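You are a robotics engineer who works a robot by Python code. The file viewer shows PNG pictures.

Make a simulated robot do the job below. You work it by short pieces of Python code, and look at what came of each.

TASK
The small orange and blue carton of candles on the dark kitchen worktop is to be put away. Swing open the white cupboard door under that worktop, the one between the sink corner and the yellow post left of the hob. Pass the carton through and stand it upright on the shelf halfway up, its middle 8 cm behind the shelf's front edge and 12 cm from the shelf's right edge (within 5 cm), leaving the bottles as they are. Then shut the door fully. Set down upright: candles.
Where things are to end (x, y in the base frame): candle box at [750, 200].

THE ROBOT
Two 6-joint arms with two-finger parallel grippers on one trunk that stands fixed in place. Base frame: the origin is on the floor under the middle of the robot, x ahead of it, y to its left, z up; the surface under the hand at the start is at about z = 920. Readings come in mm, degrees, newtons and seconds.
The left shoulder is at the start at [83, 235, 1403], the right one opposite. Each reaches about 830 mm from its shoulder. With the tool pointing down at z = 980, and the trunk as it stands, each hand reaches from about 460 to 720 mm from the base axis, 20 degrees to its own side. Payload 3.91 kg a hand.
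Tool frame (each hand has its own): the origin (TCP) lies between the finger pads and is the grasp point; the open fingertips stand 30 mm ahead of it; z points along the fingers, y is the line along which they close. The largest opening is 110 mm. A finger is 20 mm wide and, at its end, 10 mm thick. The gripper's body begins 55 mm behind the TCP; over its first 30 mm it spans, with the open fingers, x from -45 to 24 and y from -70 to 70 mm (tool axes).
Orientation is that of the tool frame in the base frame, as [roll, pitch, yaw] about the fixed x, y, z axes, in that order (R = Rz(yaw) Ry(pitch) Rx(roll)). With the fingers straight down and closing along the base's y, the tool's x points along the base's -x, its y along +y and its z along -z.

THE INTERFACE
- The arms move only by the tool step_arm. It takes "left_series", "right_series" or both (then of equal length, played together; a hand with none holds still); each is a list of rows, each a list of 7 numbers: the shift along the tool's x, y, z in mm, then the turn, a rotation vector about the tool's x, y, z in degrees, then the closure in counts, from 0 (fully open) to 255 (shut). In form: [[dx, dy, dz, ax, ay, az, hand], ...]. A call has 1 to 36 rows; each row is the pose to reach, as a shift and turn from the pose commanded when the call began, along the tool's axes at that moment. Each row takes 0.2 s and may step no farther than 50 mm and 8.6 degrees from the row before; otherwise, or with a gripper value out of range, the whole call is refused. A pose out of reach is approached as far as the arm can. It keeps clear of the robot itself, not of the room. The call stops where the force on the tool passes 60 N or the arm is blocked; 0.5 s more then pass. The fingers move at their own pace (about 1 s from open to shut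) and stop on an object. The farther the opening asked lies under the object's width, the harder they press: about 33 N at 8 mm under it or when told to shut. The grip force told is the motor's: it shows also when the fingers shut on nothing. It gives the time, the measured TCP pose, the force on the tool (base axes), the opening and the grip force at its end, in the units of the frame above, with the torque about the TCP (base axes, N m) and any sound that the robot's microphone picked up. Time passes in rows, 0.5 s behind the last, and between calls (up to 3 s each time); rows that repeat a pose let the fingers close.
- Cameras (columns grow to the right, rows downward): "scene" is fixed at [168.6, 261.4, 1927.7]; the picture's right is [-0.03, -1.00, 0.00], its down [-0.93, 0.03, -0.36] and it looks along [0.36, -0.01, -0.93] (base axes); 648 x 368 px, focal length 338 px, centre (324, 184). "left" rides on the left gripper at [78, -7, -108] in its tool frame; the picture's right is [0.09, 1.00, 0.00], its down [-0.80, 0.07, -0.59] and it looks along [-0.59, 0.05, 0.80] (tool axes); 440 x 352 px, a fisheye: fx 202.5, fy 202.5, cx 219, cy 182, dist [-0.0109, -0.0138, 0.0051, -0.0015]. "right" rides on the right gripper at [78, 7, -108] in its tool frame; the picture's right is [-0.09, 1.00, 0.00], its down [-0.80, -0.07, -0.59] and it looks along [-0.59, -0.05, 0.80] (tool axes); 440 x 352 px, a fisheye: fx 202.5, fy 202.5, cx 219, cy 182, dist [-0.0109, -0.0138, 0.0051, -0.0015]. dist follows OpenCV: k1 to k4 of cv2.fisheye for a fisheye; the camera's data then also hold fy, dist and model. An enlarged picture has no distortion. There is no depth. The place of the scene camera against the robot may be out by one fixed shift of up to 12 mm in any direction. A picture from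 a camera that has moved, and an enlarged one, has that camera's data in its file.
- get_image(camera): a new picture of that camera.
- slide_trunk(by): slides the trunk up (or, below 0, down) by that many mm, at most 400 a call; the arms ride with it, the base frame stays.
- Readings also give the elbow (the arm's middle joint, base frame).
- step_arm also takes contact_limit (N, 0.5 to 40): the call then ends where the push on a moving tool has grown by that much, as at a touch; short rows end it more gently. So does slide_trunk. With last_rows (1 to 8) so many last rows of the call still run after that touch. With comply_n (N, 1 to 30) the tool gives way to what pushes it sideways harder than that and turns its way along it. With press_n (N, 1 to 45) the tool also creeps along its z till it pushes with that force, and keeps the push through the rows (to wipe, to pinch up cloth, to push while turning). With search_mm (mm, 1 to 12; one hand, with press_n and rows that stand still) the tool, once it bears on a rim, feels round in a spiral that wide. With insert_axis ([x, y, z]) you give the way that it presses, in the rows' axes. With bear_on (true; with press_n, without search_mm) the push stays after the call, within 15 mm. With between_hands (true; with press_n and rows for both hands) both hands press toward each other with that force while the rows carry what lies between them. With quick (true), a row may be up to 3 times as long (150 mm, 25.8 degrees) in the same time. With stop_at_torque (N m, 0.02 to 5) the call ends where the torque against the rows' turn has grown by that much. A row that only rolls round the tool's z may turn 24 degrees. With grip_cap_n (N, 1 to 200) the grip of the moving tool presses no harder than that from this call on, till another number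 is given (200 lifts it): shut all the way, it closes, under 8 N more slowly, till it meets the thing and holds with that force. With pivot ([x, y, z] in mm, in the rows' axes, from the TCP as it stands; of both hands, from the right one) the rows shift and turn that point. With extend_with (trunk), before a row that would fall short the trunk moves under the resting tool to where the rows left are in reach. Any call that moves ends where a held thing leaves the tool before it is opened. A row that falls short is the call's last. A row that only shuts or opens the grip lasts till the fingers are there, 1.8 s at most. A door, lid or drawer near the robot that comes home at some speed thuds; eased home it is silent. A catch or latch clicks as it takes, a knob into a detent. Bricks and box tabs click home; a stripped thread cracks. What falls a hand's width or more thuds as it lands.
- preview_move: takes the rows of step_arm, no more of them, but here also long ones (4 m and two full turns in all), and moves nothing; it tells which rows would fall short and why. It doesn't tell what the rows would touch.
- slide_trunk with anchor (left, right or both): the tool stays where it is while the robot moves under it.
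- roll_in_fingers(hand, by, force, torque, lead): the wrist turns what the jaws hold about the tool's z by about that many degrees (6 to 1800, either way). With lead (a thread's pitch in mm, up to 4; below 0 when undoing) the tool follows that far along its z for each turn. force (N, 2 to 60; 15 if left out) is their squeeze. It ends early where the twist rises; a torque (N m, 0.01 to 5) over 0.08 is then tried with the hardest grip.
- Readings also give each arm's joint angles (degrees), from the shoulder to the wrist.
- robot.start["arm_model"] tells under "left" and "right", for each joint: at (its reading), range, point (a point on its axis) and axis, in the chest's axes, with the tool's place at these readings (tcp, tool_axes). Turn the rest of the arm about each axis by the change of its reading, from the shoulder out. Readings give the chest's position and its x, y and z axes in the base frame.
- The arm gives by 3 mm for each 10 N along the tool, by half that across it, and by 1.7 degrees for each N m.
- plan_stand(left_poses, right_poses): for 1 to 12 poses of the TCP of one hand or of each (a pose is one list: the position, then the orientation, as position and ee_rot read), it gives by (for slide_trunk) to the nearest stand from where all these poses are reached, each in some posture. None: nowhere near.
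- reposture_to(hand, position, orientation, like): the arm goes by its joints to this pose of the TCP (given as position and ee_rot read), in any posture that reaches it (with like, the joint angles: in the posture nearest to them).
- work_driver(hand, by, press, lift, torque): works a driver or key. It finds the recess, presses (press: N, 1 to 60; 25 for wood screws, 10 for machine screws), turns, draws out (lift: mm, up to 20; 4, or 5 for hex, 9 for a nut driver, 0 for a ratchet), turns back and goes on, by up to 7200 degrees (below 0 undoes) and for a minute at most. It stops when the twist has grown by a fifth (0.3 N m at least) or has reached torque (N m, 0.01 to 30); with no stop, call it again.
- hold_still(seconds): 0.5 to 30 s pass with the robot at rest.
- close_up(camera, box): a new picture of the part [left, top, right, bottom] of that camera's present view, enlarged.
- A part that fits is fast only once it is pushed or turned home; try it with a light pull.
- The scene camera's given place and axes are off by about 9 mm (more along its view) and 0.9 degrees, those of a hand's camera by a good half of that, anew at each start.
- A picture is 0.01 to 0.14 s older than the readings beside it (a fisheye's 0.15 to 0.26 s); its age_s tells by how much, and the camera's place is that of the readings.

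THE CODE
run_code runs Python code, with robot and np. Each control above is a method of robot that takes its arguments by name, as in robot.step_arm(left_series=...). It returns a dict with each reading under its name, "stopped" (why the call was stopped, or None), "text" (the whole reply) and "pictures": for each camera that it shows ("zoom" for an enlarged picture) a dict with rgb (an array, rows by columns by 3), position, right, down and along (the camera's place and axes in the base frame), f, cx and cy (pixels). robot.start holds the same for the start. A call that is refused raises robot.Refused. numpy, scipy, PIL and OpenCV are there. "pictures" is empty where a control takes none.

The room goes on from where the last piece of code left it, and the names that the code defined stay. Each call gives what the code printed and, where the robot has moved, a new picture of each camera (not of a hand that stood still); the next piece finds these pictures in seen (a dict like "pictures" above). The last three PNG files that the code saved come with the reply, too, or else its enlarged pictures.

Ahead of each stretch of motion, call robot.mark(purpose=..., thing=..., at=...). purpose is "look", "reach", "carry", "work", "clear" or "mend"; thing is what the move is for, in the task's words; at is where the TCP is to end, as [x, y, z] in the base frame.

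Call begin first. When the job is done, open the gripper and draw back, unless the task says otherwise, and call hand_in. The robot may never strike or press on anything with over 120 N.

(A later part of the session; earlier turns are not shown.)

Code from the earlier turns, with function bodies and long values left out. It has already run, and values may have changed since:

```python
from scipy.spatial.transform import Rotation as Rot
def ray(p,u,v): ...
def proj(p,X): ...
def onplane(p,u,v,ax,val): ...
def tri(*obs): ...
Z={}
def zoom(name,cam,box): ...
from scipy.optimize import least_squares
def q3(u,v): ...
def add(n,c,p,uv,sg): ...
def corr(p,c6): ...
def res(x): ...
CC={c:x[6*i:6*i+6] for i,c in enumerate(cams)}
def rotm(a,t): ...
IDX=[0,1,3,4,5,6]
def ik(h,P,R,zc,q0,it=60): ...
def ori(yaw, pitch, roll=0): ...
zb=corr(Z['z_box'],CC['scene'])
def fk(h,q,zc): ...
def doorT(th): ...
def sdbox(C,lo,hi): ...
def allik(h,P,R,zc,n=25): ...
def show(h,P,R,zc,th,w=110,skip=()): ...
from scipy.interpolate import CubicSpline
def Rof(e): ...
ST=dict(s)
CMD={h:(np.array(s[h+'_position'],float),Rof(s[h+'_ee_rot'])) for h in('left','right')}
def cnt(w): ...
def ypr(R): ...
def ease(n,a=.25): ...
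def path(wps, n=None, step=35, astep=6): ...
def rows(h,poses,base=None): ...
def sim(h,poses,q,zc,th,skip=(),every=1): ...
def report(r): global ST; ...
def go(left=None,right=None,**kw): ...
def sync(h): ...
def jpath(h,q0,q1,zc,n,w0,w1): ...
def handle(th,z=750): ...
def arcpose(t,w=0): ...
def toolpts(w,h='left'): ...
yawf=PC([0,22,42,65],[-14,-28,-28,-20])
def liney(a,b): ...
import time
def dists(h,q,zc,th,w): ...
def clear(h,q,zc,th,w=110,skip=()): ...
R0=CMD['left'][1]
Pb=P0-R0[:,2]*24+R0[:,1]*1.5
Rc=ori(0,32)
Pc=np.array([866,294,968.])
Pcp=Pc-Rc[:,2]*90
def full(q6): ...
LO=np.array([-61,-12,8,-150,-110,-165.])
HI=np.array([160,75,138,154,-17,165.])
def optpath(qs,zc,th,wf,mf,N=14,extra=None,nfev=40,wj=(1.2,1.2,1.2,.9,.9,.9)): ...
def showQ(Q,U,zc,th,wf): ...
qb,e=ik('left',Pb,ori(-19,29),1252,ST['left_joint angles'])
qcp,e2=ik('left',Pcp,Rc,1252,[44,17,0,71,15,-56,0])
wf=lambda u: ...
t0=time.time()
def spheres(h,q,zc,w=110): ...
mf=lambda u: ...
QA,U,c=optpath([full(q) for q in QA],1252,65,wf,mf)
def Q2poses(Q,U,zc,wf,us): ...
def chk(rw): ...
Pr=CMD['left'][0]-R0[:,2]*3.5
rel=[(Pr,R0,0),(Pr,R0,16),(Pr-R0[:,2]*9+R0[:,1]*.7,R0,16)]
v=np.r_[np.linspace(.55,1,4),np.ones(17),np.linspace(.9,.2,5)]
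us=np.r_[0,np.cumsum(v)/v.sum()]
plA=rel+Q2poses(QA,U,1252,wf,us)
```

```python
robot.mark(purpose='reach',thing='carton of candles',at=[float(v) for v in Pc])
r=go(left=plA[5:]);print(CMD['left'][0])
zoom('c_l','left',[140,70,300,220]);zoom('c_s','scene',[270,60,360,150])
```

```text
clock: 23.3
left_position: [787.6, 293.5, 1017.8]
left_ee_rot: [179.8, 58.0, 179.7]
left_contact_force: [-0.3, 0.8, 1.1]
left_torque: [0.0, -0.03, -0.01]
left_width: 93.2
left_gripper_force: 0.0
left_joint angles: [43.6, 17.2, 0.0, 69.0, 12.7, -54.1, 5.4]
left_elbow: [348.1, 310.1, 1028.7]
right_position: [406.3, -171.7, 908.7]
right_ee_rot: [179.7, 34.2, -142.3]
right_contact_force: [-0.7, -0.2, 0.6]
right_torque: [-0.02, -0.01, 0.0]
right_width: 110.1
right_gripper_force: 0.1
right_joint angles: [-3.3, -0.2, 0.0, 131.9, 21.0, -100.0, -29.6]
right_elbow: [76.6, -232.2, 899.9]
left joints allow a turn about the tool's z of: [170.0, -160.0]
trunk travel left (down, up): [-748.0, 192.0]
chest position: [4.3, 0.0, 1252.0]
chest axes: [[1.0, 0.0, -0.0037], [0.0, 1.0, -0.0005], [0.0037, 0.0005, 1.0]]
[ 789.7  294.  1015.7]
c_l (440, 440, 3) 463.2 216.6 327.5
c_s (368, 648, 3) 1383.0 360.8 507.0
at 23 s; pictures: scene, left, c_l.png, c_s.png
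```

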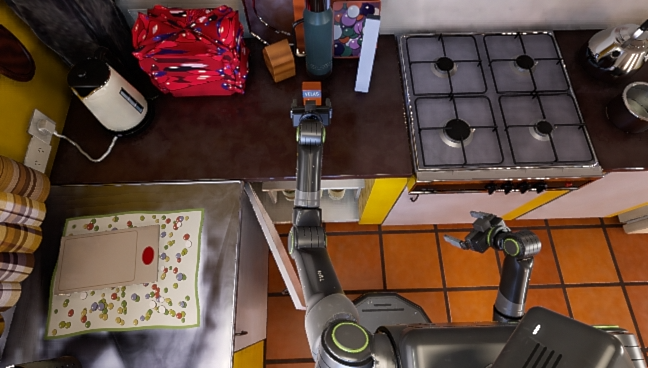

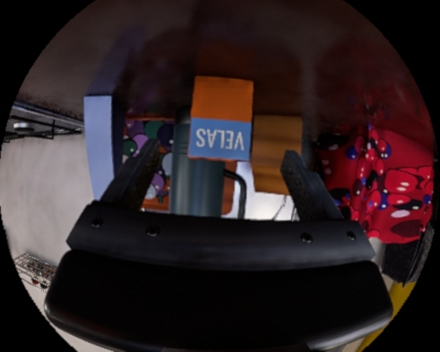

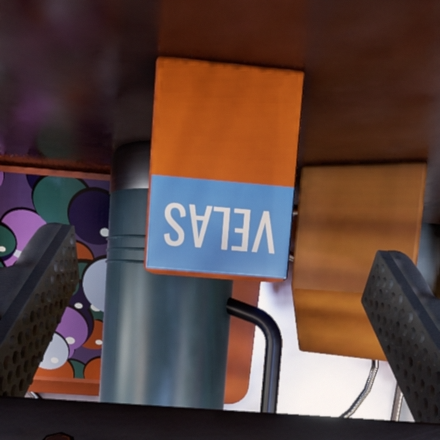

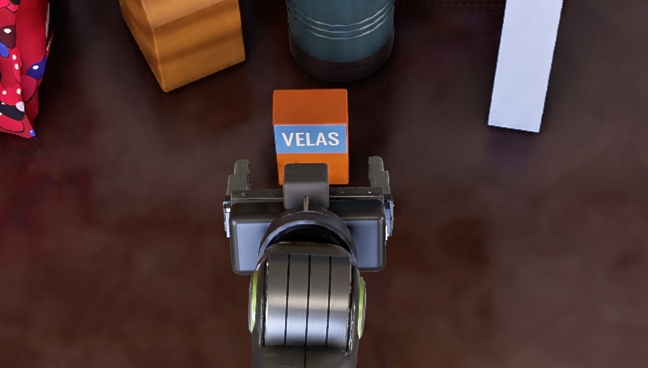

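```python
C_=Z['c_l']
for n,a,b in [('BR',(157,57),(361,275)),('BL',(304,70),(257,277)),('TR',(145,269),(359,185)),('TL',(288,280),(249,187))]: print(n,tri((C_,*a),(zb,*b)))
print(onplane(C_,157,57,2,920),onplane(C_,304,70,2,920))
Pc=np.array([864,293,970.]);Rc=ori(-1,32)
wp=[(Pc,Rc,59),(Pc+[-14,0,32],Rc,59),([700,275,1012],ori(-1,32),59),([545,250,1005],ori(0,32),59),([497,240,935],ori(0,32),59),([497,235,840],ori(0,32),59)]
pc=path(wp,step=38);qe=sim('left',pc,[60,16,0,28,16,-30,0],1252,65)
for zc in(1200,1150,1100,1050,1000): print(zc,clear('left',qe,zc,65,59)[:3])
for zc in (1040,1000):
    pin=path([([497,235,840+zc-1252],ori(0,32),59),([660,205,605],ori(0,32),59),([752,200,580],ori(0,32),59)]);sim('left',pin,qe,zc,65)
```

```text
BR (array([851.9, 263.9, 916.4]), [0.5, 0.5])
BL (array([853.9, 324.1, 914.7]), [0.1, 0.1])
TR (array([ 851.2,  264.2, 1001.7]), [0.2, 0.2])
TL (array([ 851.7,  323.8, 1001.8]), [0.6, 0.6])
[844.1 264.3 920. ] [842.8 321.9 920. ]
0 [862. 293. 979.] [-1. 32.] [ 62.  16.  22.  22. -27.  -8.] e0 dq8 el [ 414.  277. 1124.] [('top', (28, 'cam')), ('bottle', (64, 'finger'))]
1 [856. 293. 995.] [-1. 32.] [ 59.  16.  32.  19. -34.  -4.] e0 dq10 el [ 404.  284. 1106.] [('top', (45, 'cam')), ('trunk', (65, 'upper'))]
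2 [ 844.  293. 1003.] [-1. 32.] [ 55.  17.  42.  17. -39.  -1.] e0 dq9 el [ 393.  291. 1087.] [('top', (53, 'cam')), ('trunk', (65, 'upper'))]
3 [ 821.  291. 1007.] [-1. 32.] [ 50.  17.  54.  15. -45.   1.] e0 dq12 el [ 373.  299. 1059.] [('top', (56, 'cam')), ('trunk', (65, 'upper'))]
4 [ 786.  287. 1010.] [-1. 32.] [ 44.  16.  67.  13. -52.   4.] e0 dq14 el [ 346.  306. 1028.] [('top', (59, 'cam')), ('trunk', (66, 'upper'))]
5 [ 747.  282. 1011.] [-1. 32.] [ 38.  16.  79.  12. -58.   6.] e0 dq12 el [ 318.  310. 1001.] [('top', (61, 'cam')), ('trunk', (66, 'upper'))]
6 [ 709.  276. 1012.] [-1. 32.] [ 32.  16.  90.  11. -63.   7.] e0 dq10 el [292. 312. 980.] [('top', (62, 'cam')), ('trunk', (66, 'upper'))]
7 [ 674.  271. 1012.] [-1. 32.] [ 28.  15.  98.  10. -67.   8.] e0 dq9 el [267. 312. 963.] [('door', (60, 'elbow')), ('trunk', (66, 'upper'))]
8 [ 637.  266. 1011.] [-1. 32.] [ 23.  14. 107.   8. -71.   9.] e0 dq8 el [240. 309. 948.] [('door', (43, 'elbow')), ('trunk', (67, 'upper'))]
9 [ 601.  260. 1010.] [-0. 32.] [ 18.  12. 114.   6. -74.   9.] e0 dq8 el [213. 302. 934.] [('door', (28, 'elbow')), ('top', (67, 'finger'))]
10 [ 568.  254. 1007.] [-0. 32.] [ 14.  10. 121.   5. -76.   8.] e0 dq6 el [187. 292. 923.] [('door', (21, 'elbow')), ('top', (65, 'finger'))]
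11 [ 542.  249. 1004.] [-0. 32.] [ 10.   8. 125.   3. -77.   7.] e0 dq5 el [163. 280. 914.] [('door', (27, 'elbow')), ('top', (64, 'finger'))]
12 [516. 245. 982.] [-0. 32.] [  4.   4. 128.   2. -74.   4.] e0 dq6 el [125. 262. 906.] [('door', (53, 'elbow')), ('top', (57, 'finger'))]
13 [499. 241. 947.] [-0. 32.] [ -2.   1. 126.   1. -66.   0.] e0 dq8 el [ 86. 242. 902.] [('top', (52, 'finger')), ('trunk', (67, 'upper'))]
14 [497. 238. 915.] [-0. 32.] [ -5.  -1. 122.   1. -59.  -2.] e0 dq7 el [ 68. 232. 902.] [('top', (51, 'finger')), ('trunk', (67, 'elbow'))]
15 [497. 237. 886.] [-0. 32.] [ -7.  -1. 117.   1. -53.  -3.] e0 dq6 el [ 58. 226. 902.] [('top', (52, 'finger')), ('trunk', (61, 'elbow'))]
16 [497. 236. 864.] [-0. 32.] [ -8.  -2. 114.   1. -48.  -3.] e0 dq5 el [ 52. 223. 903.] [('trunk', (58, 'elbow')), ('top', (59, 'finger'))]
17 [497. 235. 848.] [-0. 32.] [ -8.  -2. 111.   1. -45.  -4.] e0 dq3 el [ 49. 222. 903.] [('trunk', (57, 'elbow')), ('top', (67, 'finger'))]
18 [497. 235. 840.] [-0. 32.] [ -8.  -2. 109.   1. -43.  -4.] e0 dq2 el [ 48. 222. 903.] [('trunk', (57, 'elbow')), ('top', (73, 'finger'))]
1200 [('trunk', (57, 'elbow')), ('door', (64, 'fore')), ('rail', (94, 'finger'))]
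1150 [('trunk', (57, 'elbow')), ('door', (64, 'fore')), ('rail', (129, 'finger'))]
1100 [('trunk', (57, 'elbow')), ('door', (64, 'fore')), ('post', (134, 'finger'))]
1050 [('trunk', (57, 'elbow')), ('door', (64, 'fore')), ('post', (134, 'finger'))]
1000 [('trunk', (57, 'elbow')), ('door', (64, 'fore')), ('post', (134, 'finger'))]
0 [506. 233. 627.] [-0. 32.] [ -7.  -2. 108.   1. -43.  -3.] e0 dq1 el [ 57. 222. 691.] [('trunk', (57, 'elbow')), ('door', (65, 'fore'))]
1 [525. 228. 626.] [-0. 32.] [ -4.  -2. 105.  -0. -43.  -2.] e0 dq3 el [ 76. 221. 690.] [('trunk', (56, 'elbow')), ('door', (69, 'fore'))]
2 [553. 221. 623.] [-0. 32.] [  1.  -2. 100.  -2. -42.  -0.] e0 dq5 el [103. 221. 691.] [('trunk', (56, 'elbow')), ('door', (71, 'fore'))]
3 [582. 216. 619.] [-0. 32.] [  5.  -2.  94.  -3. -41.   2.] e0 dq6 el [132. 222. 694.] [('trunk', (59, 'elbow')), ('door', (71, 'fore'))]
4 [611. 211. 614.] [-0. 32.] [ 10.  -1.  87.  -5. -39.   4.] e0 dq6 el [160. 224. 699.] [('door', (59, 'elbow')), ('trunk', (67, 'upper'))]
5 [640. 207. 609.] [-0. 32.] [ 15.  -1.  80.  -6. -37.   6.] e0 dq7 el [189. 226. 707.] [('door', (53, 'elbow')), ('post', (64, 'body'))]
6 [669. 204. 603.] [-0. 32.] [ 20.   0.  72.  -7. -34.   9.] e0 dq8 el [218. 228. 717.] [('door', (54, 'elbow')), ('shelf', (56, 'finger'))]
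7 [697. 202. 596.] [-0. 32.] [ 25.   1.  63.  -8. -30.  11.] e0 dq9 el [249. 230. 731.] [('shelf', (49, 'finger')), ('door', (53, 'upper'))]
8 [725. 201. 589.] [-0. 32.] [ 31.   2.  52.  -9. -25.  15.] e0 dq11 el [281. 230. 750.] [('shelf', (41, 'finger')), ('door', (52, 'upper'))]
9 [744. 200. 583.] [-0. 32.] [ 36.   2.  42. -11. -20.  18.] e0 dq10 el [306. 228. 768.] [('shelf', (35, 'finger')), ('door', (55, 'upper'))]
10 [752. 200. 580.] [-0. 32.] [ 38.   2.  37. -12. -17.  20.] e0 dq5 el [318. 227. 778.] [('shelf', (33, 'finger')), ('post', (57, 'body'))]
0 [506. 233. 591.] [-0. 32.] [ -7.  -2. 109.   1. -44.  -3.] e0 dq2 el [ 57. 222. 651.] [('trunk', (57, 'elbow')), ('door', (65, 'fore'))]
1 [525. 228. 595.] [-0. 32.] [ -3.  -2. 106.  -1. -45.  -2.] e0 dq3 el [ 77. 221. 650.] [('trunk', (56, 'elbow')), ('door', (69, 'fore'))]
2 [554. 221. 600.] [-0. 32.] [  1.  -2. 103.  -2. -46.  -0.] e0 dq5 el [106. 221. 651.] [('trunk', (56, 'elbow')), ('door', (71, 'fore'))]
3 [583. 215. 603.] [-0. 32.] [  6.  -2.  98.  -3. -46.   2.] e0 dq5 el [135. 222. 654.] [('trunk', (60, 'elbow')), ('door', (70, 'elbow'))]
4 [611. 211. 605.] [-0. 32.] [ 11.  -1.  93.  -4. -45.   4.] e0 dq5 el [163. 224. 660.] [('door', (58, 'elbow')), ('trunk', (67, 'upper'))]
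5 [640. 207. 605.] [-0. 32.] [ 15.  -1.  87.  -5. -44.   5.] e0 dq6 el [192. 226. 667.] [('door', (53, 'elbow')), ('shelf', (61, 'finger'))]
6 [669. 204. 605.] [-0. 32.] [ 20.   0.  80.  -5. -42.   7.] e0 dq7 el [219. 229. 678.] [('door', (54, 'elbow')), ('shelf', (57, 'finger'))]
7 [697. 202. 600.] [-0. 32.] [ 25.   1.  72.  -6. -38.   9.] e0 dq8 el [247. 231. 690.] [('shelf', (52, 'finger')), ('door', (53, 'upper'))]
8 [725. 201. 591.] [-0. 32.] [ 30.   2.  62.  -6. -34.  11.] e0 dq10 el [275. 231. 706.] [('shelf', (43, 'finger')), ('door', (51, 'upper'))]
9 [744. 200. 583.] [-0. 32.] [ 34.   2.  54.  -7. -29.  13.] e0 dq8 el [296. 231. 720.] [('shelf', (36, 'finger')), ('door', (49, 'upper'))]
10 [752. 200. 580.] [-0. 32.] [ 36.   3.  50.  -7. -27.  14.] e0 dq4 el [306. 231. 728.] [('shelf', (33, 'finger')), ('door', (49, 'upper'))]
at 23 s; pictures: none, as the robot has not moved
```

```python
Pc=np.array([865,293.3,969.])
pl=path([(*CMD['left'],95),(Pc,Rc,90)],n=6)
r=go(left=pl+[(Pc,Rc,0)],grip_cap_n=18);print(CMD['left'][0])
zoom('c_s2','scene',[280,65,345,125])
```

```text
clock: 27.0
left_position: [866.2, 291.1, 970.5]
left_ee_rot: [179.9, 58.1, 178.8]
left_contact_force: [-1.0, -0.6, 0.4]
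left_torque: [-0.03, -0.01, -0.06]
left_width: 59.7
left_gripper_force: 16.1
left_joint angles: [62.5, 15.6, 0.0, 21.0, 22.4, -26.0, -8.8]
left_elbow: [415.0, 274.1, 1125.9]
right_position: [406.3, -171.6, 908.8]
right_ee_rot: [179.7, 34.2, -142.3]
right_contact_force: [-0.5, -0.1, -0.7]
right_torque: [-0.01, -0.02, -0.02]
right_width: 110.1
right_gripper_force: 0.0
right_joint angles: [-3.3, -0.2, 0.0, 132.0, 20.9, -100.1, -29.6]
right_elbow: [81.2, -234.0, 900.6]
left joints allow a turn about the tool's z of: [160.0, -180.0]
trunk travel left (down, up): [-748.0, 192.0]
chest position: [4.6, -0.1, 1252.0]
chest axes: [[1.0, 0.0001, -0.004], [-0.0001, 1.0, -0.0004], [0.004, 0.0004, 1.0]]
[865.  293.3 969. ]
c_s2 (368, 648, 3) 2074.5 394.5 729.9
at 27 s; pictures: scene, left, c_s2.png
```

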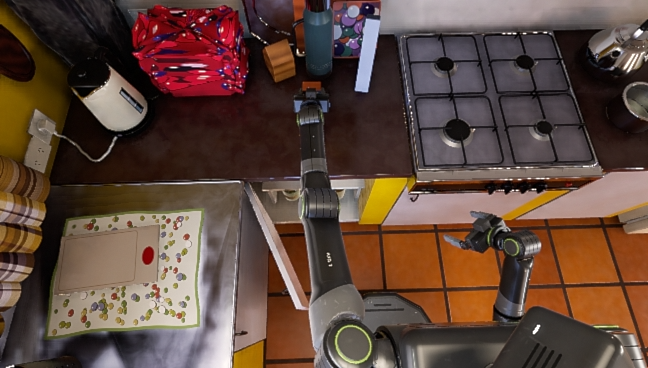

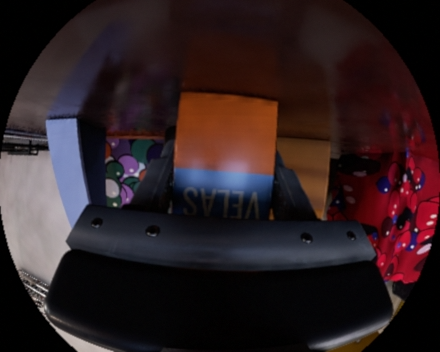

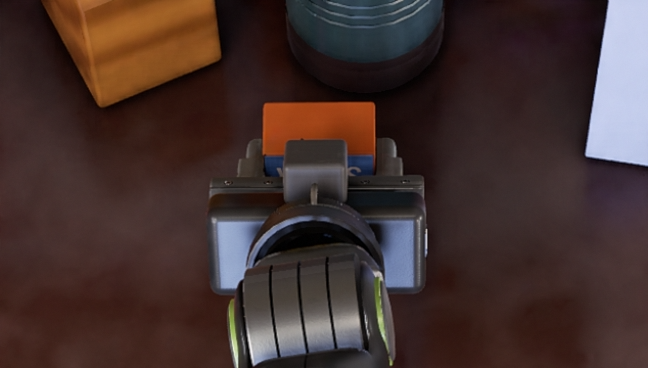

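```python
G0=seen['left'];zoom('c_l2','left',[150,70,300,220])
wp=[(Pc,Rc,0),(Pc+[-16,-2,34],Rc,0),([700,245,1015],ori(-1,32),0),([560,220,1010],ori(0,32),0),([508,220,940],ori(0,32),0),([508,220,860],ori(0,32),0)]
pc=path(wp,step=38)
q=np.array(ST['left_joint angles']);m=[]
for p,R,w in pc:
    q,e=ik('left',p,R,1252,q);m.append((clear('left',q,1252,65,60,('top',))[0],round(e)))
print(m)
pv=robot.preview_move(left_series=rows('left',pc))['text'];print(pv)
if 'every row' in pv and min(a[0][1][0] for a in m)>35:
    robot.mark(purpose='carry',thing='carton of candles',at=[754,200,575])
    r=go(left=pc)
    if not r['stopped'] and r['left_width']>55:
        G1=robot.get_image(camera='left')['pictures']['left'];zoom('s_l1','left',[120,0,320,110])
        r=robot.slide_trunk(by=-240);report(r)
        for h in CMD: CMD[h]=(CMD[h][0]-[0,0,240],CMD[h][1])
print(CMD['left'][0])
```

```text
c_l2 (440, 440, 3) 497.6 200.1 335.4
[(('bottle', (64, 'finger')), 0), (('trunk', (65, 'upper')), 0), (('trunk', (65, 'upper')), 0), (('trunk', (65, 'upper')), 0), (('trunk', (66, 'upper')), 0), (('trunk', (66, 'upper')), 0), (('trunk', (66, 'upper')), 0), (('trunk', (66, 'upper')), 0), (('door', (62, 'elbow')), 0), (('door', (55, 'elbow')), 0), (('door', (57, 'elbow')), 0), (('door', (65, 'elbow')), 0), (('trunk', (51, 'elbow')), 0), (('trunk', (42, 'elbow')), 0), (('trunk', (40, 'elbow')), 0), (('trunk', (40, 'elbow')), 0), (('trunk', (40, 'elbow')), 0), (('trunk', (40, 'elbow')), 0)]
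every row is in reach
clock: 31.1
left_position: [507.5, 218.7, 862.3]
left_ee_rot: [179.9, 58.0, -180.0]
left_contact_force: [-0.3, -0.2, -1.0]
left_torque: [-0.01, 0.0, 0.01]
left_width: 59.7
left_gripper_force: 16.4
left_joint angles: [-6.7, -5.5, 0.0, 112.3, -1.4, -47.7, -4.8]
left_elbow: [58.7, 199.9, 903.1]
right_position: [406.3, -172.1, 908.7]
right_ee_rot: [179.7, 34.2, -142.3]
right_contact_force: [-0.3, 0.2, 1.1]
right_torque: [0.0, -0.03, 0.02]
right_width: 110.1
right_gripper_force: 0.1
right_joint angles: [-3.1, -0.1, 0.0, 131.6, 21.0, -100.0, -29.6]
right_elbow: [82.1, -236.7, 900.9]
left joints allow a turn about the tool's z of: [160.0, -170.0]
trunk travel left (down, up): [-748.0, 192.0]
chest position: [2.7, -0.2, 1253.3]
chest axes: [[1.0, 0.0, -0.0022], [0.0, 1.0, 0.0], [0.0022, 0.0, 1.0]]
s_l1 (440, 440, 3) 261.4 216.8 469.4
clock: 34.5
left_position: [507.6, 219.5, 623.9]
left_ee_rot: [-179.9, 58.1, -179.9]
left_contact_force: [-0.6, -0.3, -1.8]
left_torque: [0.01, -0.01, -0.01]
left_width: 59.7
left_gripper_force: 16.5
left_joint angles: [-6.6, -5.3, 0.0, 112.2, -1.3, -47.7, -4.7]
left_elbow: [58.7, 198.1, 664.0]
right_position: [405.1, -171.7, 668.8]
right_ee_rot: [179.7, 34.2, -142.3]
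right_contact_force: [0.1, 0.8, 0.9]
right_torque: [0.0, -0.02, 0.01]
right_width: 110.1
right_gripper_force: 0.1
right_joint angles: [-3.2, -0.3, 0.0, 131.6, 20.8, -99.9, -29.8]
right_elbow: [77.6, -232.6, 659.9]
trunk travel left (down, up): [-508.0, 432.0]
chest position: [2.0, -0.0, 1014.2]
chest axes: [[1.0, 0.0, -0.0022], [0.0, 1.0, 0.0], [0.0022, 0.0, 1.0]]
[508. 220. 620.]
at 34 s; pictures: scene, right, left, c_l2.png, s_l1.png
```

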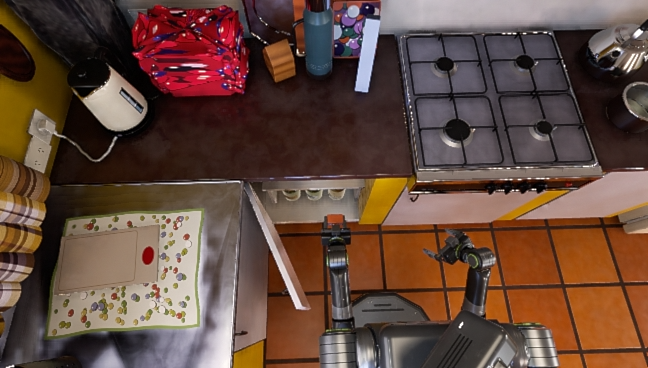

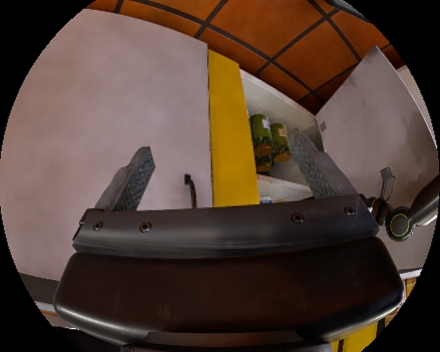

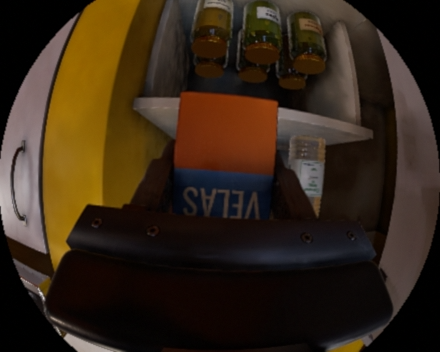

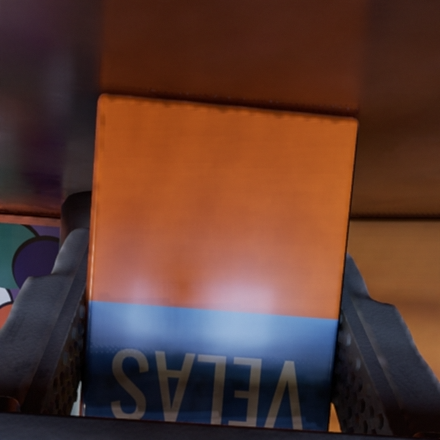

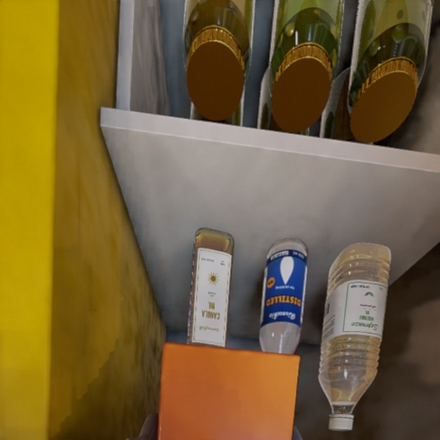

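```python
G2=seen['left']
a=zoom('s_l2','left',[115,70,195,150]);b=zoom('s_l3','left',[275,90,385,190])
print('corner',tri((Z['s_l1'],100,126),(G2,133.5,108)),tri((Z['s_l1'],102,108),(G2,135,97)))
X=tri((Z['s_l1'],100,126),(G2,133.5,108))[0];print(proj(a,X))
for uv in [(196,228),(233,234),(287,238),(365,242),(438,176),(270,150)]: print(uv,onplane(Z['s_l1'],*uv,2,X[2]))
```

```text
s_l2 (440, 440, 3) 814.7 533.7 570.3
s_l3 (440, 440, 3) 461.9 -131.3 365.8
corner (array([678.9,  80.2, 527.6]), [0.8, 0.8]) (array([681. ,  79.8, 507.7]), [0.0, 0.0])
[144.1 234.8]
(196, 228) [791.5 175.7 527.6]
(233, 234) [794.4 231.5 527.6]
(287, 238) [790.1 313.2 527.6]
(365, 242) [780.7 429.4 527.6]
(438, 176) [682.4 452.4 527.6]
(270, 150) [679.4 259.  527.6]
at 34 s; pictures: s_l2.png, s_l3.png
```

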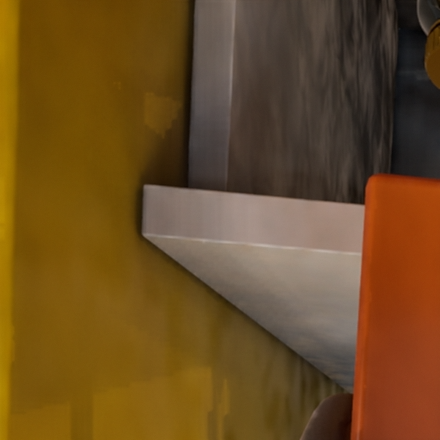

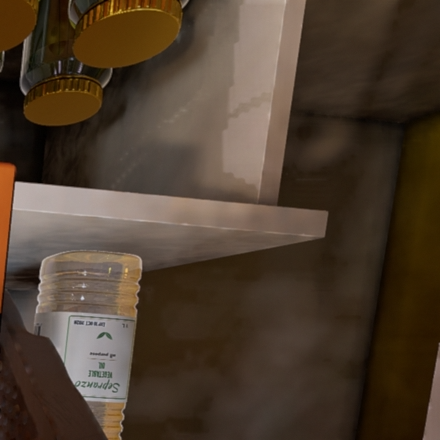

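```python
Rp=ori(0,32)
pin=path([(*CMD['left'],0),([660,204,608],Rp,0),([735,201,598],Rp,0),([746,201,588],Rp,0)],step=30)
r=go(left=pin)
if not r['stopped']:
    r=go(left=[(np.array([746,201,588-2.5*k]),Rp,0) for k in range(1,9)],contact_limit=3)
print(CMD['left'][0]);zoom('c_l3','left',[150,70,300,220])
```

```text
clock: 37.1
left_position: [745.2, 199.5, 591.5]
left_ee_rot: [-179.9, 58.0, -179.9]
left_contact_force: [-0.3, 0.2, -0.8]
left_torque: [-0.01, 0.03, -0.03]
left_width: 59.7
left_gripper_force: 16.6
left_joint angles: [33.4, 2.0, 0.0, 53.9, -7.8, -28.7, 13.8]
left_elbow: [295.8, 229.7, 733.0]
right_position: [405.4, -172.3, 669.9]
right_ee_rot: [179.7, 34.3, -142.3]
right_contact_force: [0.7, 0.1, 0.6]
right_torque: [0.0, -0.03, 0.0]
right_width: 110.1
right_gripper_force: 0.0
right_joint angles: [-3.4, -0.4, 0.0, 131.7, 20.7, -99.8, -29.9]
right_elbow: [80.7, -231.3, 664.5]
left joints allow a turn about the tool's z of: [180.0, -160.0]
trunk travel left (down, up): [-508.0, 432.0]
chest position: [3.7, 0.1, 1013.5]
chest axes: [[1.0, 0.0, -0.0038], [0.0, 1.0, 0.0], [0.0038, 0.0, 1.0]]
clock: 38.8
left_position: [745.9, 198.5, 580.6]
left_ee_rot: [-179.9, 58.1, -179.8]
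left_contact_force: [0.8, 0.9, 0.0]
left_torque: [-0.02, -0.02, 0.01]
left_width: 59.7
left_gripper_force: 15.5
left_joint angles: [33.9, 2.0, 0.0, 51.1, -8.4, -26.4, 14.7]
left_elbow: [296.8, 228.9, 735.2]
right_position: [405.3, -172.4, 669.8]
right_ee_rot: [179.7, 34.3, -142.3]
right_contact_force: [-0.1, -0.1, 0.1]
right_torque: [0.01, 0.05, 0.02]
right_width: 110.1
right_gripper_force: 0.0
right_joint angles: [-3.4, -0.4, 0.0, 131.7, 20.8, -99.8, -29.9]
right_elbow: [80.7, -231.3, 664.5]
left joints allow a turn about the tool's z of: [180.0, -160.0]
trunk travel left (down, up): [-509.0, 431.0]
chest position: [3.3, 0.1, 1013.5]
chest axes: [[1.0, 0.0, -0.0034], [0.0, 1.0, 0.0], [0.0034, 0.0, 1.0]]
stopped in row 6 (left hand): the force on the tool changed by as much as was asked; the commanded pose now lies on the row's line, as far along as the tool got
[745.9 198.5 580.6]
c_l3 (440, 440, 3) 497.6 200.1 335.4
at 39 s; pictures: scene, left, c_l3.png
```

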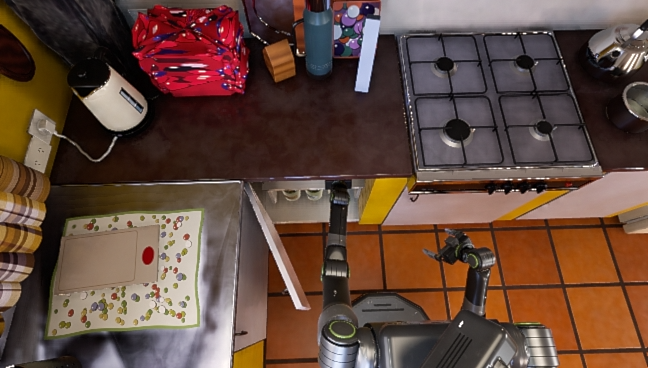

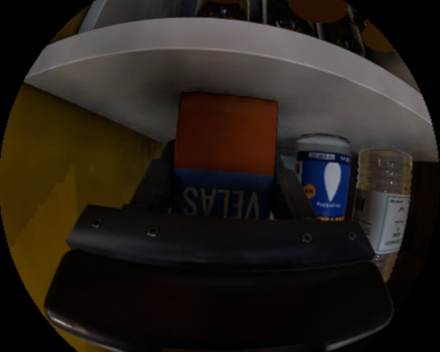

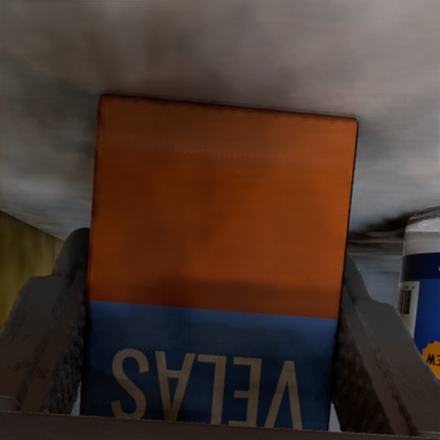

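```python
G3=seen['left'];zoom('edge','left',[130,5,330,110])
e=Z['edge'];g=e['rgb'].astype(float).mean(2)
print('carton',onplane(Z['c_l3'],100,95,2,528),onplane(Z['c_l3'],358,119,2,528))
print('corner',onplane(G3,24,80,2,528),'edge',onplane(G3,230,48,2,528))
print('bottles',onplane(G3,324,134,2,528),onplane(G3,385,149,2,528))
for X in([670,200,528],[679,200,528],[679,200,508]): print(X,proj(e,X))
```

```text
edge (440, 440, 3) 267.9 187.1 471.3
carton [729.7 171.4 528. ] [729. 231. 528.]
corner [681.   82.6 528. ] edge [676.7 195.6 528. ]
bottles [797.2 308.1 528. ] [797.7 413.7 528. ]
[670, 200, 528] [229.5 239.9]
[679, 200, 528] [221.7 269.1]
[679, 200, 508] [229.1 178.7]
at 39 s; pictures: edge.png
```

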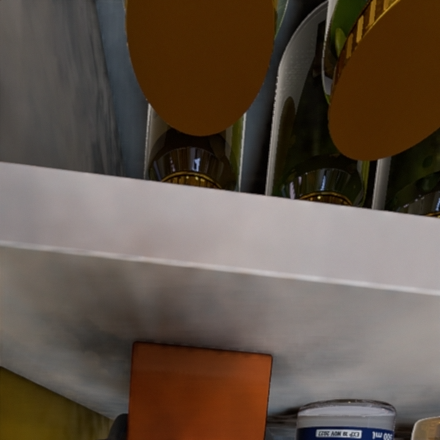

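```python
P0,R0=CMD['left']
Pout=np.array([505,222,600.])
robot.mark(purpose='clear',thing='carton of candles',at=[float(v) for v in Pout])
po=[(P0,R0,86)]+path([(P0,R0,86),(P0+[-70,0,12],R0,86),(P0+[-130,6,17],R0,70),(Pout,Rp,20)],step=32)
r=go(left=po);print(CMD['left'][0])
zoom('placed','left',[150,80,340,215])
```

```text
clock: 42.3
left_position: [503.5, 224.0, 601.1]
left_ee_rot: [-179.9, 57.7, -179.8]
left_contact_force: [-0.3, -0.3, -0.4]
left_torque: [0.01, -0.02, 0.0]
left_width: 44.5
left_gripper_force: 0.6
left_joint angles: [-7.6, -4.3, 0.0, 108.9, -0.3, -43.7, -4.6]
left_elbow: [54.9, 208.0, 665.6]
right_position: [405.3, -172.4, 669.8]
right_ee_rot: [179.8, 34.2, -142.3]
right_contact_force: [-0.1, -0.4, -1.7]
right_torque: [0.0, -0.01, 0.01]
right_width: 110.1
right_gripper_force: 0.0
right_joint angles: [-3.2, -0.3, 0.0, 131.4, 20.8, -99.8, -29.9]
right_elbow: [80.4, -235.0, 664.8]
left joints allow a turn about the tool's z of: [160.0, -170.0]
trunk travel left (down, up): [-509.0, 431.0]
chest position: [2.8, 0.0, 1014.0]
chest axes: [[1.0, 0.0, -0.0021], [0.0, 1.0, 0.0], [0.0021, 0.0, 1.0]]
[505. 222. 600.]
placed (440, 440, 3) 377.5 148.3 307.0
at 42 s; pictures: scene, left, placed.png
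```

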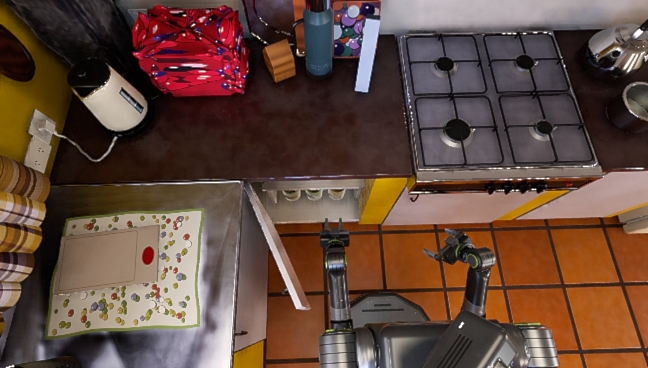

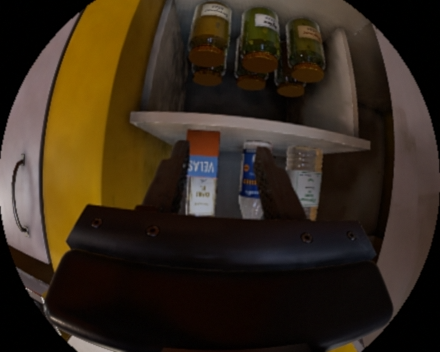

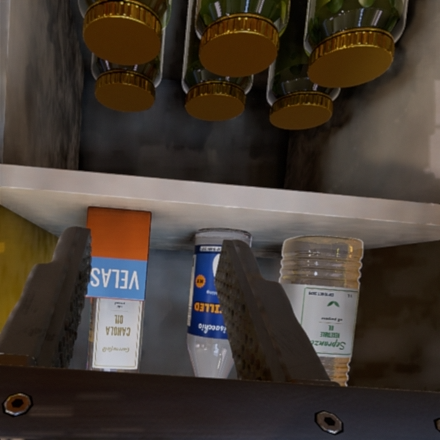

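```python
print('carton',tri((Z['placed'],88,206),(Z['c_l3'],100,95)),onplane(Z['placed'],88,206,0,730),onplane(Z['placed'],152,210,0,730),onplane(Z['placed'],145,301,0,730))
zoom('g_s5','scene',[230,270,330,366])
zc=1254
qs0=np.array(ST['left_joint angles'])
Rh=ori(-20,28)
Ph=np.array([221.5,410.8,757.7])   # TCP as it held the bar, door having settled 2 mm further
Php=Ph-Rh[:,2]*24
qh,e=ik('left',Php,ori(-19.5,28.5),zc,qb);print(e)
wf2=lambda u:18.;mf2=lambda u: float(np.interp(u,[0,.6,.8,1],[42,42,30,14]))
QB,UB,c=optpath([qs0,full(QA[5]),full(QA[3]),full(QA[1]),qh],zc,65.3,wf2,mf2,N=12);showQ(QB,UB,zc,65.3,wf2)
for z in(1014,1100,1180,1254): print(clear('left',qs0,z,65.3,20)[:3])
```

```text
carton (array([729.9, 171.7, 527.8]), [0.4, 0.4]) [730.  172.  527.7] [730.  231.7 526.4] [730.  231.6 612.1]
g_s5 (368, 648, 3) 1296.6 492.7 -329.7
0.04750129234946165
[501. 224. 843.] [ 0. 32.] roll0 [ -8.  -4. 109.  -0. -44.  -5.] [ 53. 209. 906.] [('trunk', (44, 'elbow')), ('top', (68, 'finger'))]
[453. 221. 829.] [-3. 32.] roll-1 [-16.  -5. 113.   9. -40. -14.] [  2. 205. 913.] [('trunk', (40, 'elbow')), ('door', (86, 'fore'))]
[404. 219. 816.] [-6. 32.] roll-2 [-24.  -5. 115.  19. -36. -24.] [-45. 202. 927.] [('trunk', (37, 'elbow')), ('door', (74, 'fore'))]
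[356. 217. 805.] [-9. 32.] roll-3 [-32.  -4. 116.  30. -33. -35.] [-87. 199. 945.] [('trunk', (34, 'elbow')), ('door', (58, 'fore'))]
[308. 216. 795.] [-10.  32.] roll-4 [-39.  -4. 117.  42. -31. -46.] [-125.  197.  968.] [('trunk', (32, 'elbow')), ('door', (53, 'body'))]
[263. 217. 786.] [-12.  33.] roll-4 [-45.  -3. 117.  54. -29. -58.] [-157.  197.  992.] [('trunk', (32, 'elbow')), ('door', (42, 'body'))]
[220. 226. 778.] [-13.  34.] roll-4 [-51.  -0. 116.  67. -27. -70.] [-184.  206. 1016.] [('door', (42, 'body')), ('trunk', (47, 'elbow'))]
[182. 244. 772.] [-13.  34.] roll-4 [-55.   5. 114.  80. -25. -80.] [-205.  231. 1038.] [('door', (42, 'body')), ('trunk', (65, 'upper'))]
[152. 270. 768.] [-14.  36.] roll-4 [-57.  11. 111.  94. -24. -90.] [-219.  266. 1057.] [('door', (50, 'finger')), ('trunk', (65, 'upper'))]
[131. 301. 764.] [-16.  37.] roll-4 [ -58.   18.  109.  108.  -23. -100.] [-223.  303. 1074.] [('door', (39, 'finger')), ('trunk', (65, 'upper'))]
[123. 334. 763.] [-17.  37.] roll-4 [ -58.   24.  105.  121.  -23. -108.] [-219.  341. 1086.] [('door', (31, 'finger')), ('trunk', (65, 'upper'))]
[134. 369. 763.] [-18.  36.] roll-3 [ -56.   30.  102.  132.  -24. -115.] [-203.  378. 1088.] [('door', (26, 'finger')), ('sinktop', (62, 'fore'))]
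[162. 400. 765.] [-19.  33.] roll-1 [ -52.   35.   98.  142.  -25. -122.] [-181.  406. 1081.] [('door', (19, 'finger')), ('sinktop', (31, 'fore'))]
[202. 418. 769.] [-19.  28.] roll0 [ -47.   37.   94.  149.  -28. -126.] [-156.  422. 1064.] [('sinktop', (14, 'fore')), ('sinkh', (16, 'body'))]
[('trunk', (44, 'elbow')), ('door', (79, 'fore')), ('post', (138, 'finger'))]
[('trunk', (44, 'elbow')), ('door', (79, 'fore')), ('post', (138, 'finger'))]
[('trunk', (44, 'elbow')), ('door', (79, 'fore')), ('rail', (104, 'finger'))]
[('trunk', (44, 'elbow')), ('top', (68, 'finger')), ('rail', (69, 'finger'))]
at 43 s; pictures: g_s5.png
```

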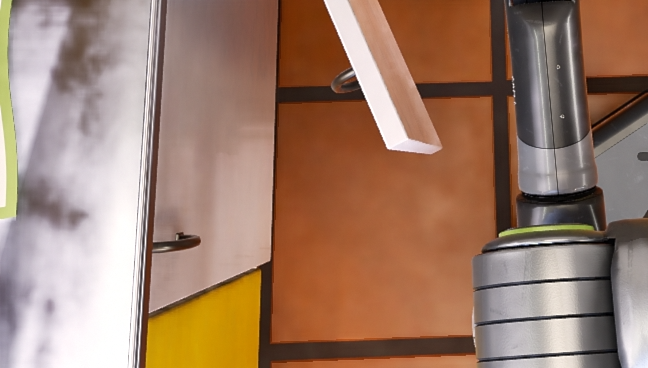

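```python
v=np.r_[np.linspace(.25,1,4),np.ones(12),np.linspace(.9,.2,6)];us=np.cumsum(v)/v.sum()*.99
plB=Q2poses(QB,UB,zc,wf2,us)
rw=rows('left',plB,(CMD['left'][0]+[0,0,240],CMD['left'][1]));chk(rw)
pv=robot.preview_move(left_series=rw)['text'];print(pv)
if 'every row' in pv:
    robot.mark(purpose='reach',thing='handle of the white cupboard door',at=[float(x) for x in Ph])
    r=robot.slide_trunk(by=240);report(r)
    for h in CMD: CMD[h]=(CMD[h][0]+[0,0,240],CMD[h][1])
    if not r['stopped']:
        r=go(left=plB);print(CMD['left'][0])
        zoom('g_s6','scene',[255,275,315,335]);zoom('h6','left',[165,65,285,215])
```

```text
n 22 steps [12.5 18.3 27.4 36.4 36.1 35.6 34.9 34.1 32.7 31.4 30.7 29.5 28.2 26.7
 25.2 25.6 25.2 22.7 19.3 15.3 10.9  6.5] rot [0.6 1.3 1.8 2.2 2.  1.7 1.4 1.1 1.  1.  1.  1.1 1.1 1.1 0.9 0.9 1.3 1.7
 1.8 1.6 1.3 0.8]
every row is in reach
clock: 46.5
left_position: [504.0, 222.3, 839.9]
left_ee_rot: [-179.9, 57.7, -179.8]
left_contact_force: [-0.3, 0.4, 0.6]
left_torque: [-0.01, -0.01, 0.02]
left_width: 20.1
left_gripper_force: 0.0
left_joint angles: [-7.7, -4.3, 0.0, 108.9, -0.2, -43.7, -4.6]
left_elbow: [54.0, 207.5, 901.8]
right_position: [405.4, -172.3, 908.4]
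right_ee_rot: [179.6, 34.2, -142.5]
right_contact_force: [0.3, -0.4, -0.2]
right_torque: [-0.02, 0.01, 0.0]
right_width: 110.1
right_gripper_force: 0.0
right_joint angles: [-3.3, -0.3, 0.0, 131.4, 20.8, -99.7, -29.9]
right_elbow: [79.3, -231.8, 903.4]
trunk travel left (down, up): [-749.0, 191.0]
chest position: [4.2, -0.6, 1252.2]
chest axes: [[1.0, 0.0, -0.0023], [0.0, 1.0, 0.0001], [0.0023, -0.0001, 1.0]]
clock: 51.9
left_position: [193.6, 419.1, 771.0]
left_ee_rot: [-179.6, 60.7, 161.0]
left_contact_force: [0.6, 0.4, 0.1]
left_torque: [0.02, 0.01, 0.02]
left_width: 16.9
left_gripper_force: 0.1
left_joint angles: [-48.3, 37.3, 0.0, 95.0, 149.5, -27.7, -126.8]
left_elbow: [-162.3, 422.5, 1070.6]
right_position: [405.7, -170.4, 909.3]
right_ee_rot: [179.8, 34.0, -142.3]
right_contact_force: [0.1, 1.0, 0.3]
right_torque: [0.01, 0.03, 0.04]
right_width: 110.1
right_gripper_force: 0.0
right_joint angles: [-3.1, -0.2, 0.0, 131.3, 20.8, -99.7, -29.8]
right_elbow: [79.6, -231.0, 903.8]
left joints allow a turn about the tool's z of: [40.0, -300.0]
trunk travel left (down, up): [-749.0, 191.0]
chest position: [2.2, 1.7, 1252.4]
chest axes: [[1.0, 0.0, -0.0008], [0.0, 1.0, -0.0012], [0.0008, 0.0012, 1.0]]
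[196.  416.6 768.3]
g_s6 (368, 648, 3) 2074.5 563.2 -558.1
h6 (440, 440, 3) 512.5 200.5 352.3
at 52 s; pictures: scene, right, left, g_s6.png, h6.png
```

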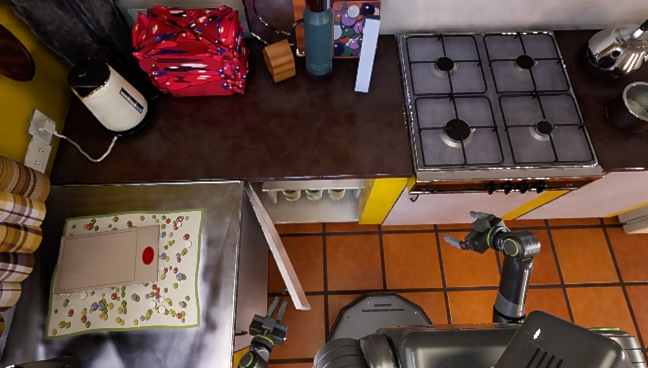

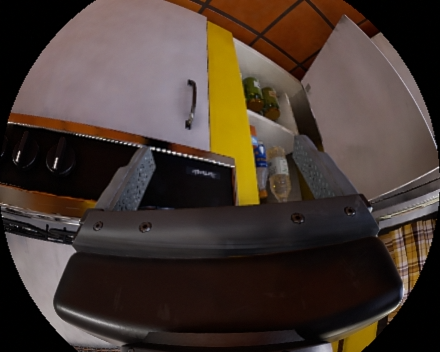

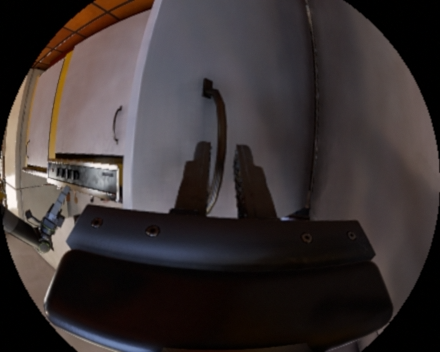

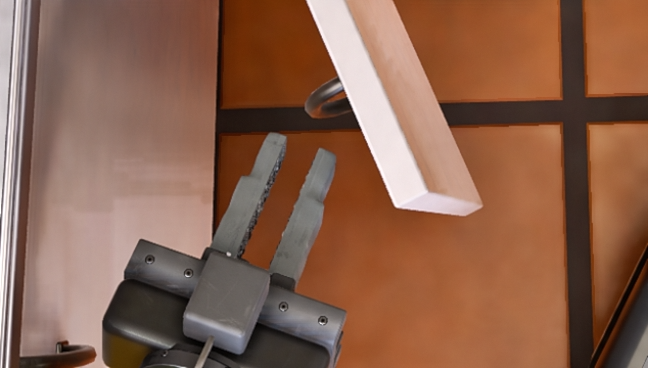

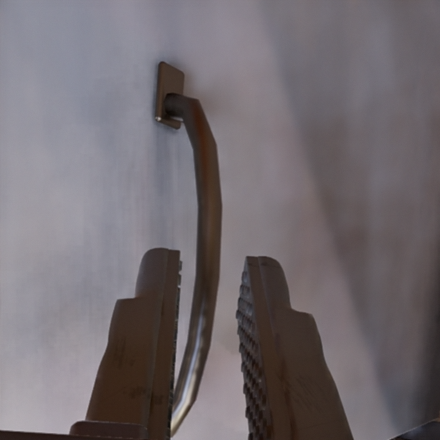

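```python
g6=corr(Z['g_s6'],CC['scene']);P=np.array(ST['left_position']);R=Rof(ST['left_ee_rot'])
tip=P+R@[-10,0,30];m=onplane(g6,302,141,2,tip[2]);bar=onplane(g6,314,104,2,750)
print(tip,m,bar,'bar corrected',bar+(tip-m),R.T@(bar+tip-m-P))
h6=Z['h6']
print('finger mid predicted',proj(h6,P+R@[10,0,30]),'seen',(213,253))
for x in(232,236,240): print(onplane(h6,209-5.5,225,0,x),R.T@(onplane(h6,209-5.5,225,0,x)-P))
print(handle(65.3))
```

```text
[222.9 408.8 765. ] [216.8 413.5 765. ] [236.3 409.1 750. ] bar corrected [242.4 404.4 750. ] [-6.6  2.4 54.7]
finger mid predicted [206.2 265.2] seen (213, 253)
[232.  404.4 733.6] [12.5 -1.  54.1]
[236.  403.2 733.1] [10.9 -0.8 58. ]
[240.  402.  732.6] [ 9.3 -0.6 61.9]
[237.2 404.9 750. ]
at 52 s; pictures: none, as the robot has not moved
```

```python
bias=np.array([-1.8,2.0,2.5])
Ph=np.array([239,403,750])-Rh[:,2]*18.5
pl=path([(*CMD['left'],18),(Ph-bias,Rh,18)],n=4)
r=go(left=pl+[(Ph-bias,Rh,0)],grip_cap_n=30);print(Ph)
zoom('g_s7','scene',[255,275,315,335])
```

```text
clock: 54.0
left_position: [224.1, 409.0, 757.0]
left_ee_rot: [179.8, 62.0, 160.2]
left_contact_force: [-2.1, -0.7, 0.2]
left_torque: [-0.04, 0.26, 0.01]
left_width: 8.0
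left_gripper_force: 33.1
left_joint angles: [-43.3, 34.5, 0.0, 92.9, 143.0, -27.7, -122.5]
left_elbow: [-143.8, 411.6, 1045.0]
right_position: [405.7, -170.5, 909.3]
right_ee_rot: [179.7, 34.0, -142.3]
right_contact_force: [0.8, -0.2, 0.7]
right_torque: [0.0, -0.01, 0.02]
right_width: 110.1
right_gripper_force: 0.1
right_joint angles: [-3.1, -0.2, 0.0, 131.3, 20.8, -99.7, -29.8]
right_elbow: [79.6, -231.0, 903.8]
left joints allow a turn about the tool's z of: [50.0, -290.0]
trunk travel left (down, up): [-749.0, 191.0]
chest position: [2.1, 1.6, 1252.4]
chest axes: [[1.0, 0.0, -0.0008], [0.0, 1.0, -0.0011], [0.0008, 0.0011, 1.0]]
[223.7 408.6 758.7]
g_s7 (368, 648, 3) 2074.5 563.2 -558.1
at 54 s; pictures: scene, left, g_s7.png
```

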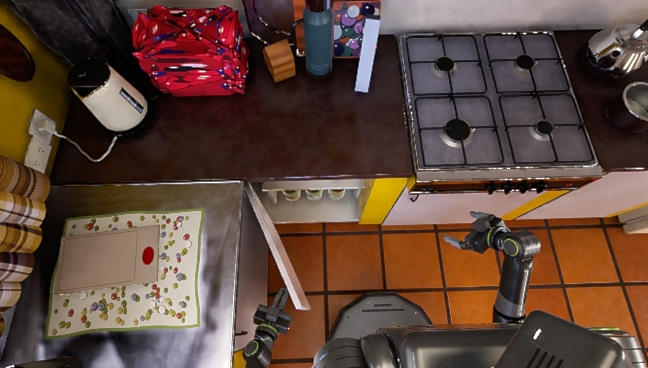

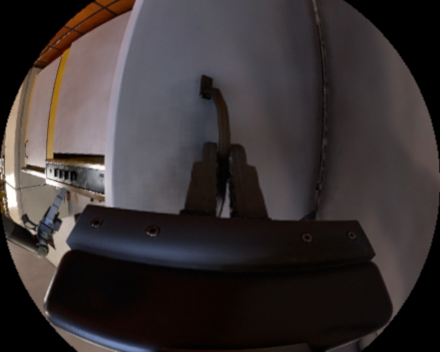

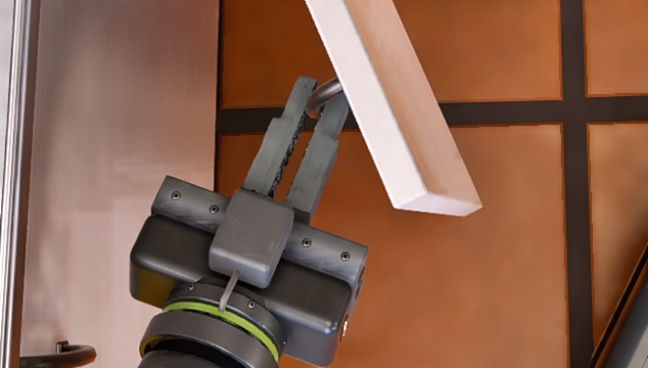

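```python
def arc0(t):
    R=ori(float(yawf(np.clip(t,0,65))),28);return handle(t)-R[:,2]*16,R
off=CMD['left'][0]-arc0(65)[0];print(off)
def arcc(t):
    P,R=arc0(t);k=max(t,0)/65;return (P+[off[0]*k,off[1]*k,off[2]],R,0)
robot.mark(purpose='work',thing='white cupboard door',at=[float(x) for x in arc0(0)[0]])
ths=65-62.8*ease(23,.22)
r=go(left=[arcc(t) for t in ths]);print(CMD['left'][0])
if not r['stopped'] and np.linalg.norm(r['left_contact_force'])<15 and r['left_width']>6:
    r=go(left=[arcc(t) for t in np.linspace(1.7,-1.5,9)],contact_limit=10)
zoom('shut_s','scene',[325,165,415,235])
```

```text
[ 0.8 -1.2 -1.3]
clock: 58.9
left_position: [544.9, 156.6, 756.3]
left_ee_rot: [-179.9, 61.8, 163.8]
left_contact_force: [-0.9, -5.1, 3.3]
left_torque: [0.03, -0.05, 0.04]
left_width: 8.1
left_gripper_force: 33.1
left_joint angles: [-0.3, -4.4, 0.0, 82.9, 29.6, -25.7, -38.9]
left_elbow: [97.4, 209.5, 902.1]
right_position: [405.3, -172.6, 909.3]
right_ee_rot: [179.6, 34.2, -142.4]
right_contact_force: [0.1, 0.4, -0.1]
right_torque: [-0.02, 0.03, 0.01]
right_width: 110.1
right_gripper_force: 0.1
right_joint angles: [-3.3, -0.3, 0.0, 131.5, 20.8, -99.8, -29.9]
right_elbow: [82.8, -231.5, 906.1]
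left joints allow a turn about the tool's z of: [130.0, -210.0]
trunk travel left (down, up): [-749.0, 191.0]
chest position: [2.8, -1.1, 1254.2]
chest axes: [[1.0, 0.0, -0.002], [0.0, 1.0, 0.0008], [0.002, -0.0008, 1.0]]
[546.8 156.8 756.2]
clock: 61.1
left_position: [568.2, 153.3, 757.0]
left_ee_rot: [-180.0, 62.1, 165.7]
left_contact_force: [-5.2, -6.1, 3.1]
left_torque: [0.01, -0.02, -0.03]
left_width: 8.1
left_gripper_force: 32.9
left_joint angles: [3.4, -4.6, 0.0, 78.7, 25.1, -23.1, -33.5]
left_elbow: [120.4, 205.3, 905.5]
right_position: [405.6, -173.8, 908.5]
right_ee_rot: [179.6, 34.3, -142.4]
right_contact_force: [1.2, 0.6, 0.0]
right_torque: [-0.01, 0.0, 0.02]
right_width: 110.1
right_gripper_force: 0.1
right_joint angles: [-3.3, -0.3, 0.0, 131.6, 20.8, -99.8, -29.8]
right_elbow: [82.8, -231.5, 906.1]
left joints allow a turn about the tool's z of: [140.0, -200.0]
trunk travel left (down, up): [-749.0, 191.0]
chest position: [1.5, -1.4, 1253.1]
chest axes: [[1.0, -0.0001, -0.0014], [0.0001, 1.0, 0.0012], [0.0014, -0.0012, 1.0]]
heard: click
shut_s (368, 648, 3) 1778.2 82.2 99.9
at 61 s; pictures: scene, left, shut_s.png
```

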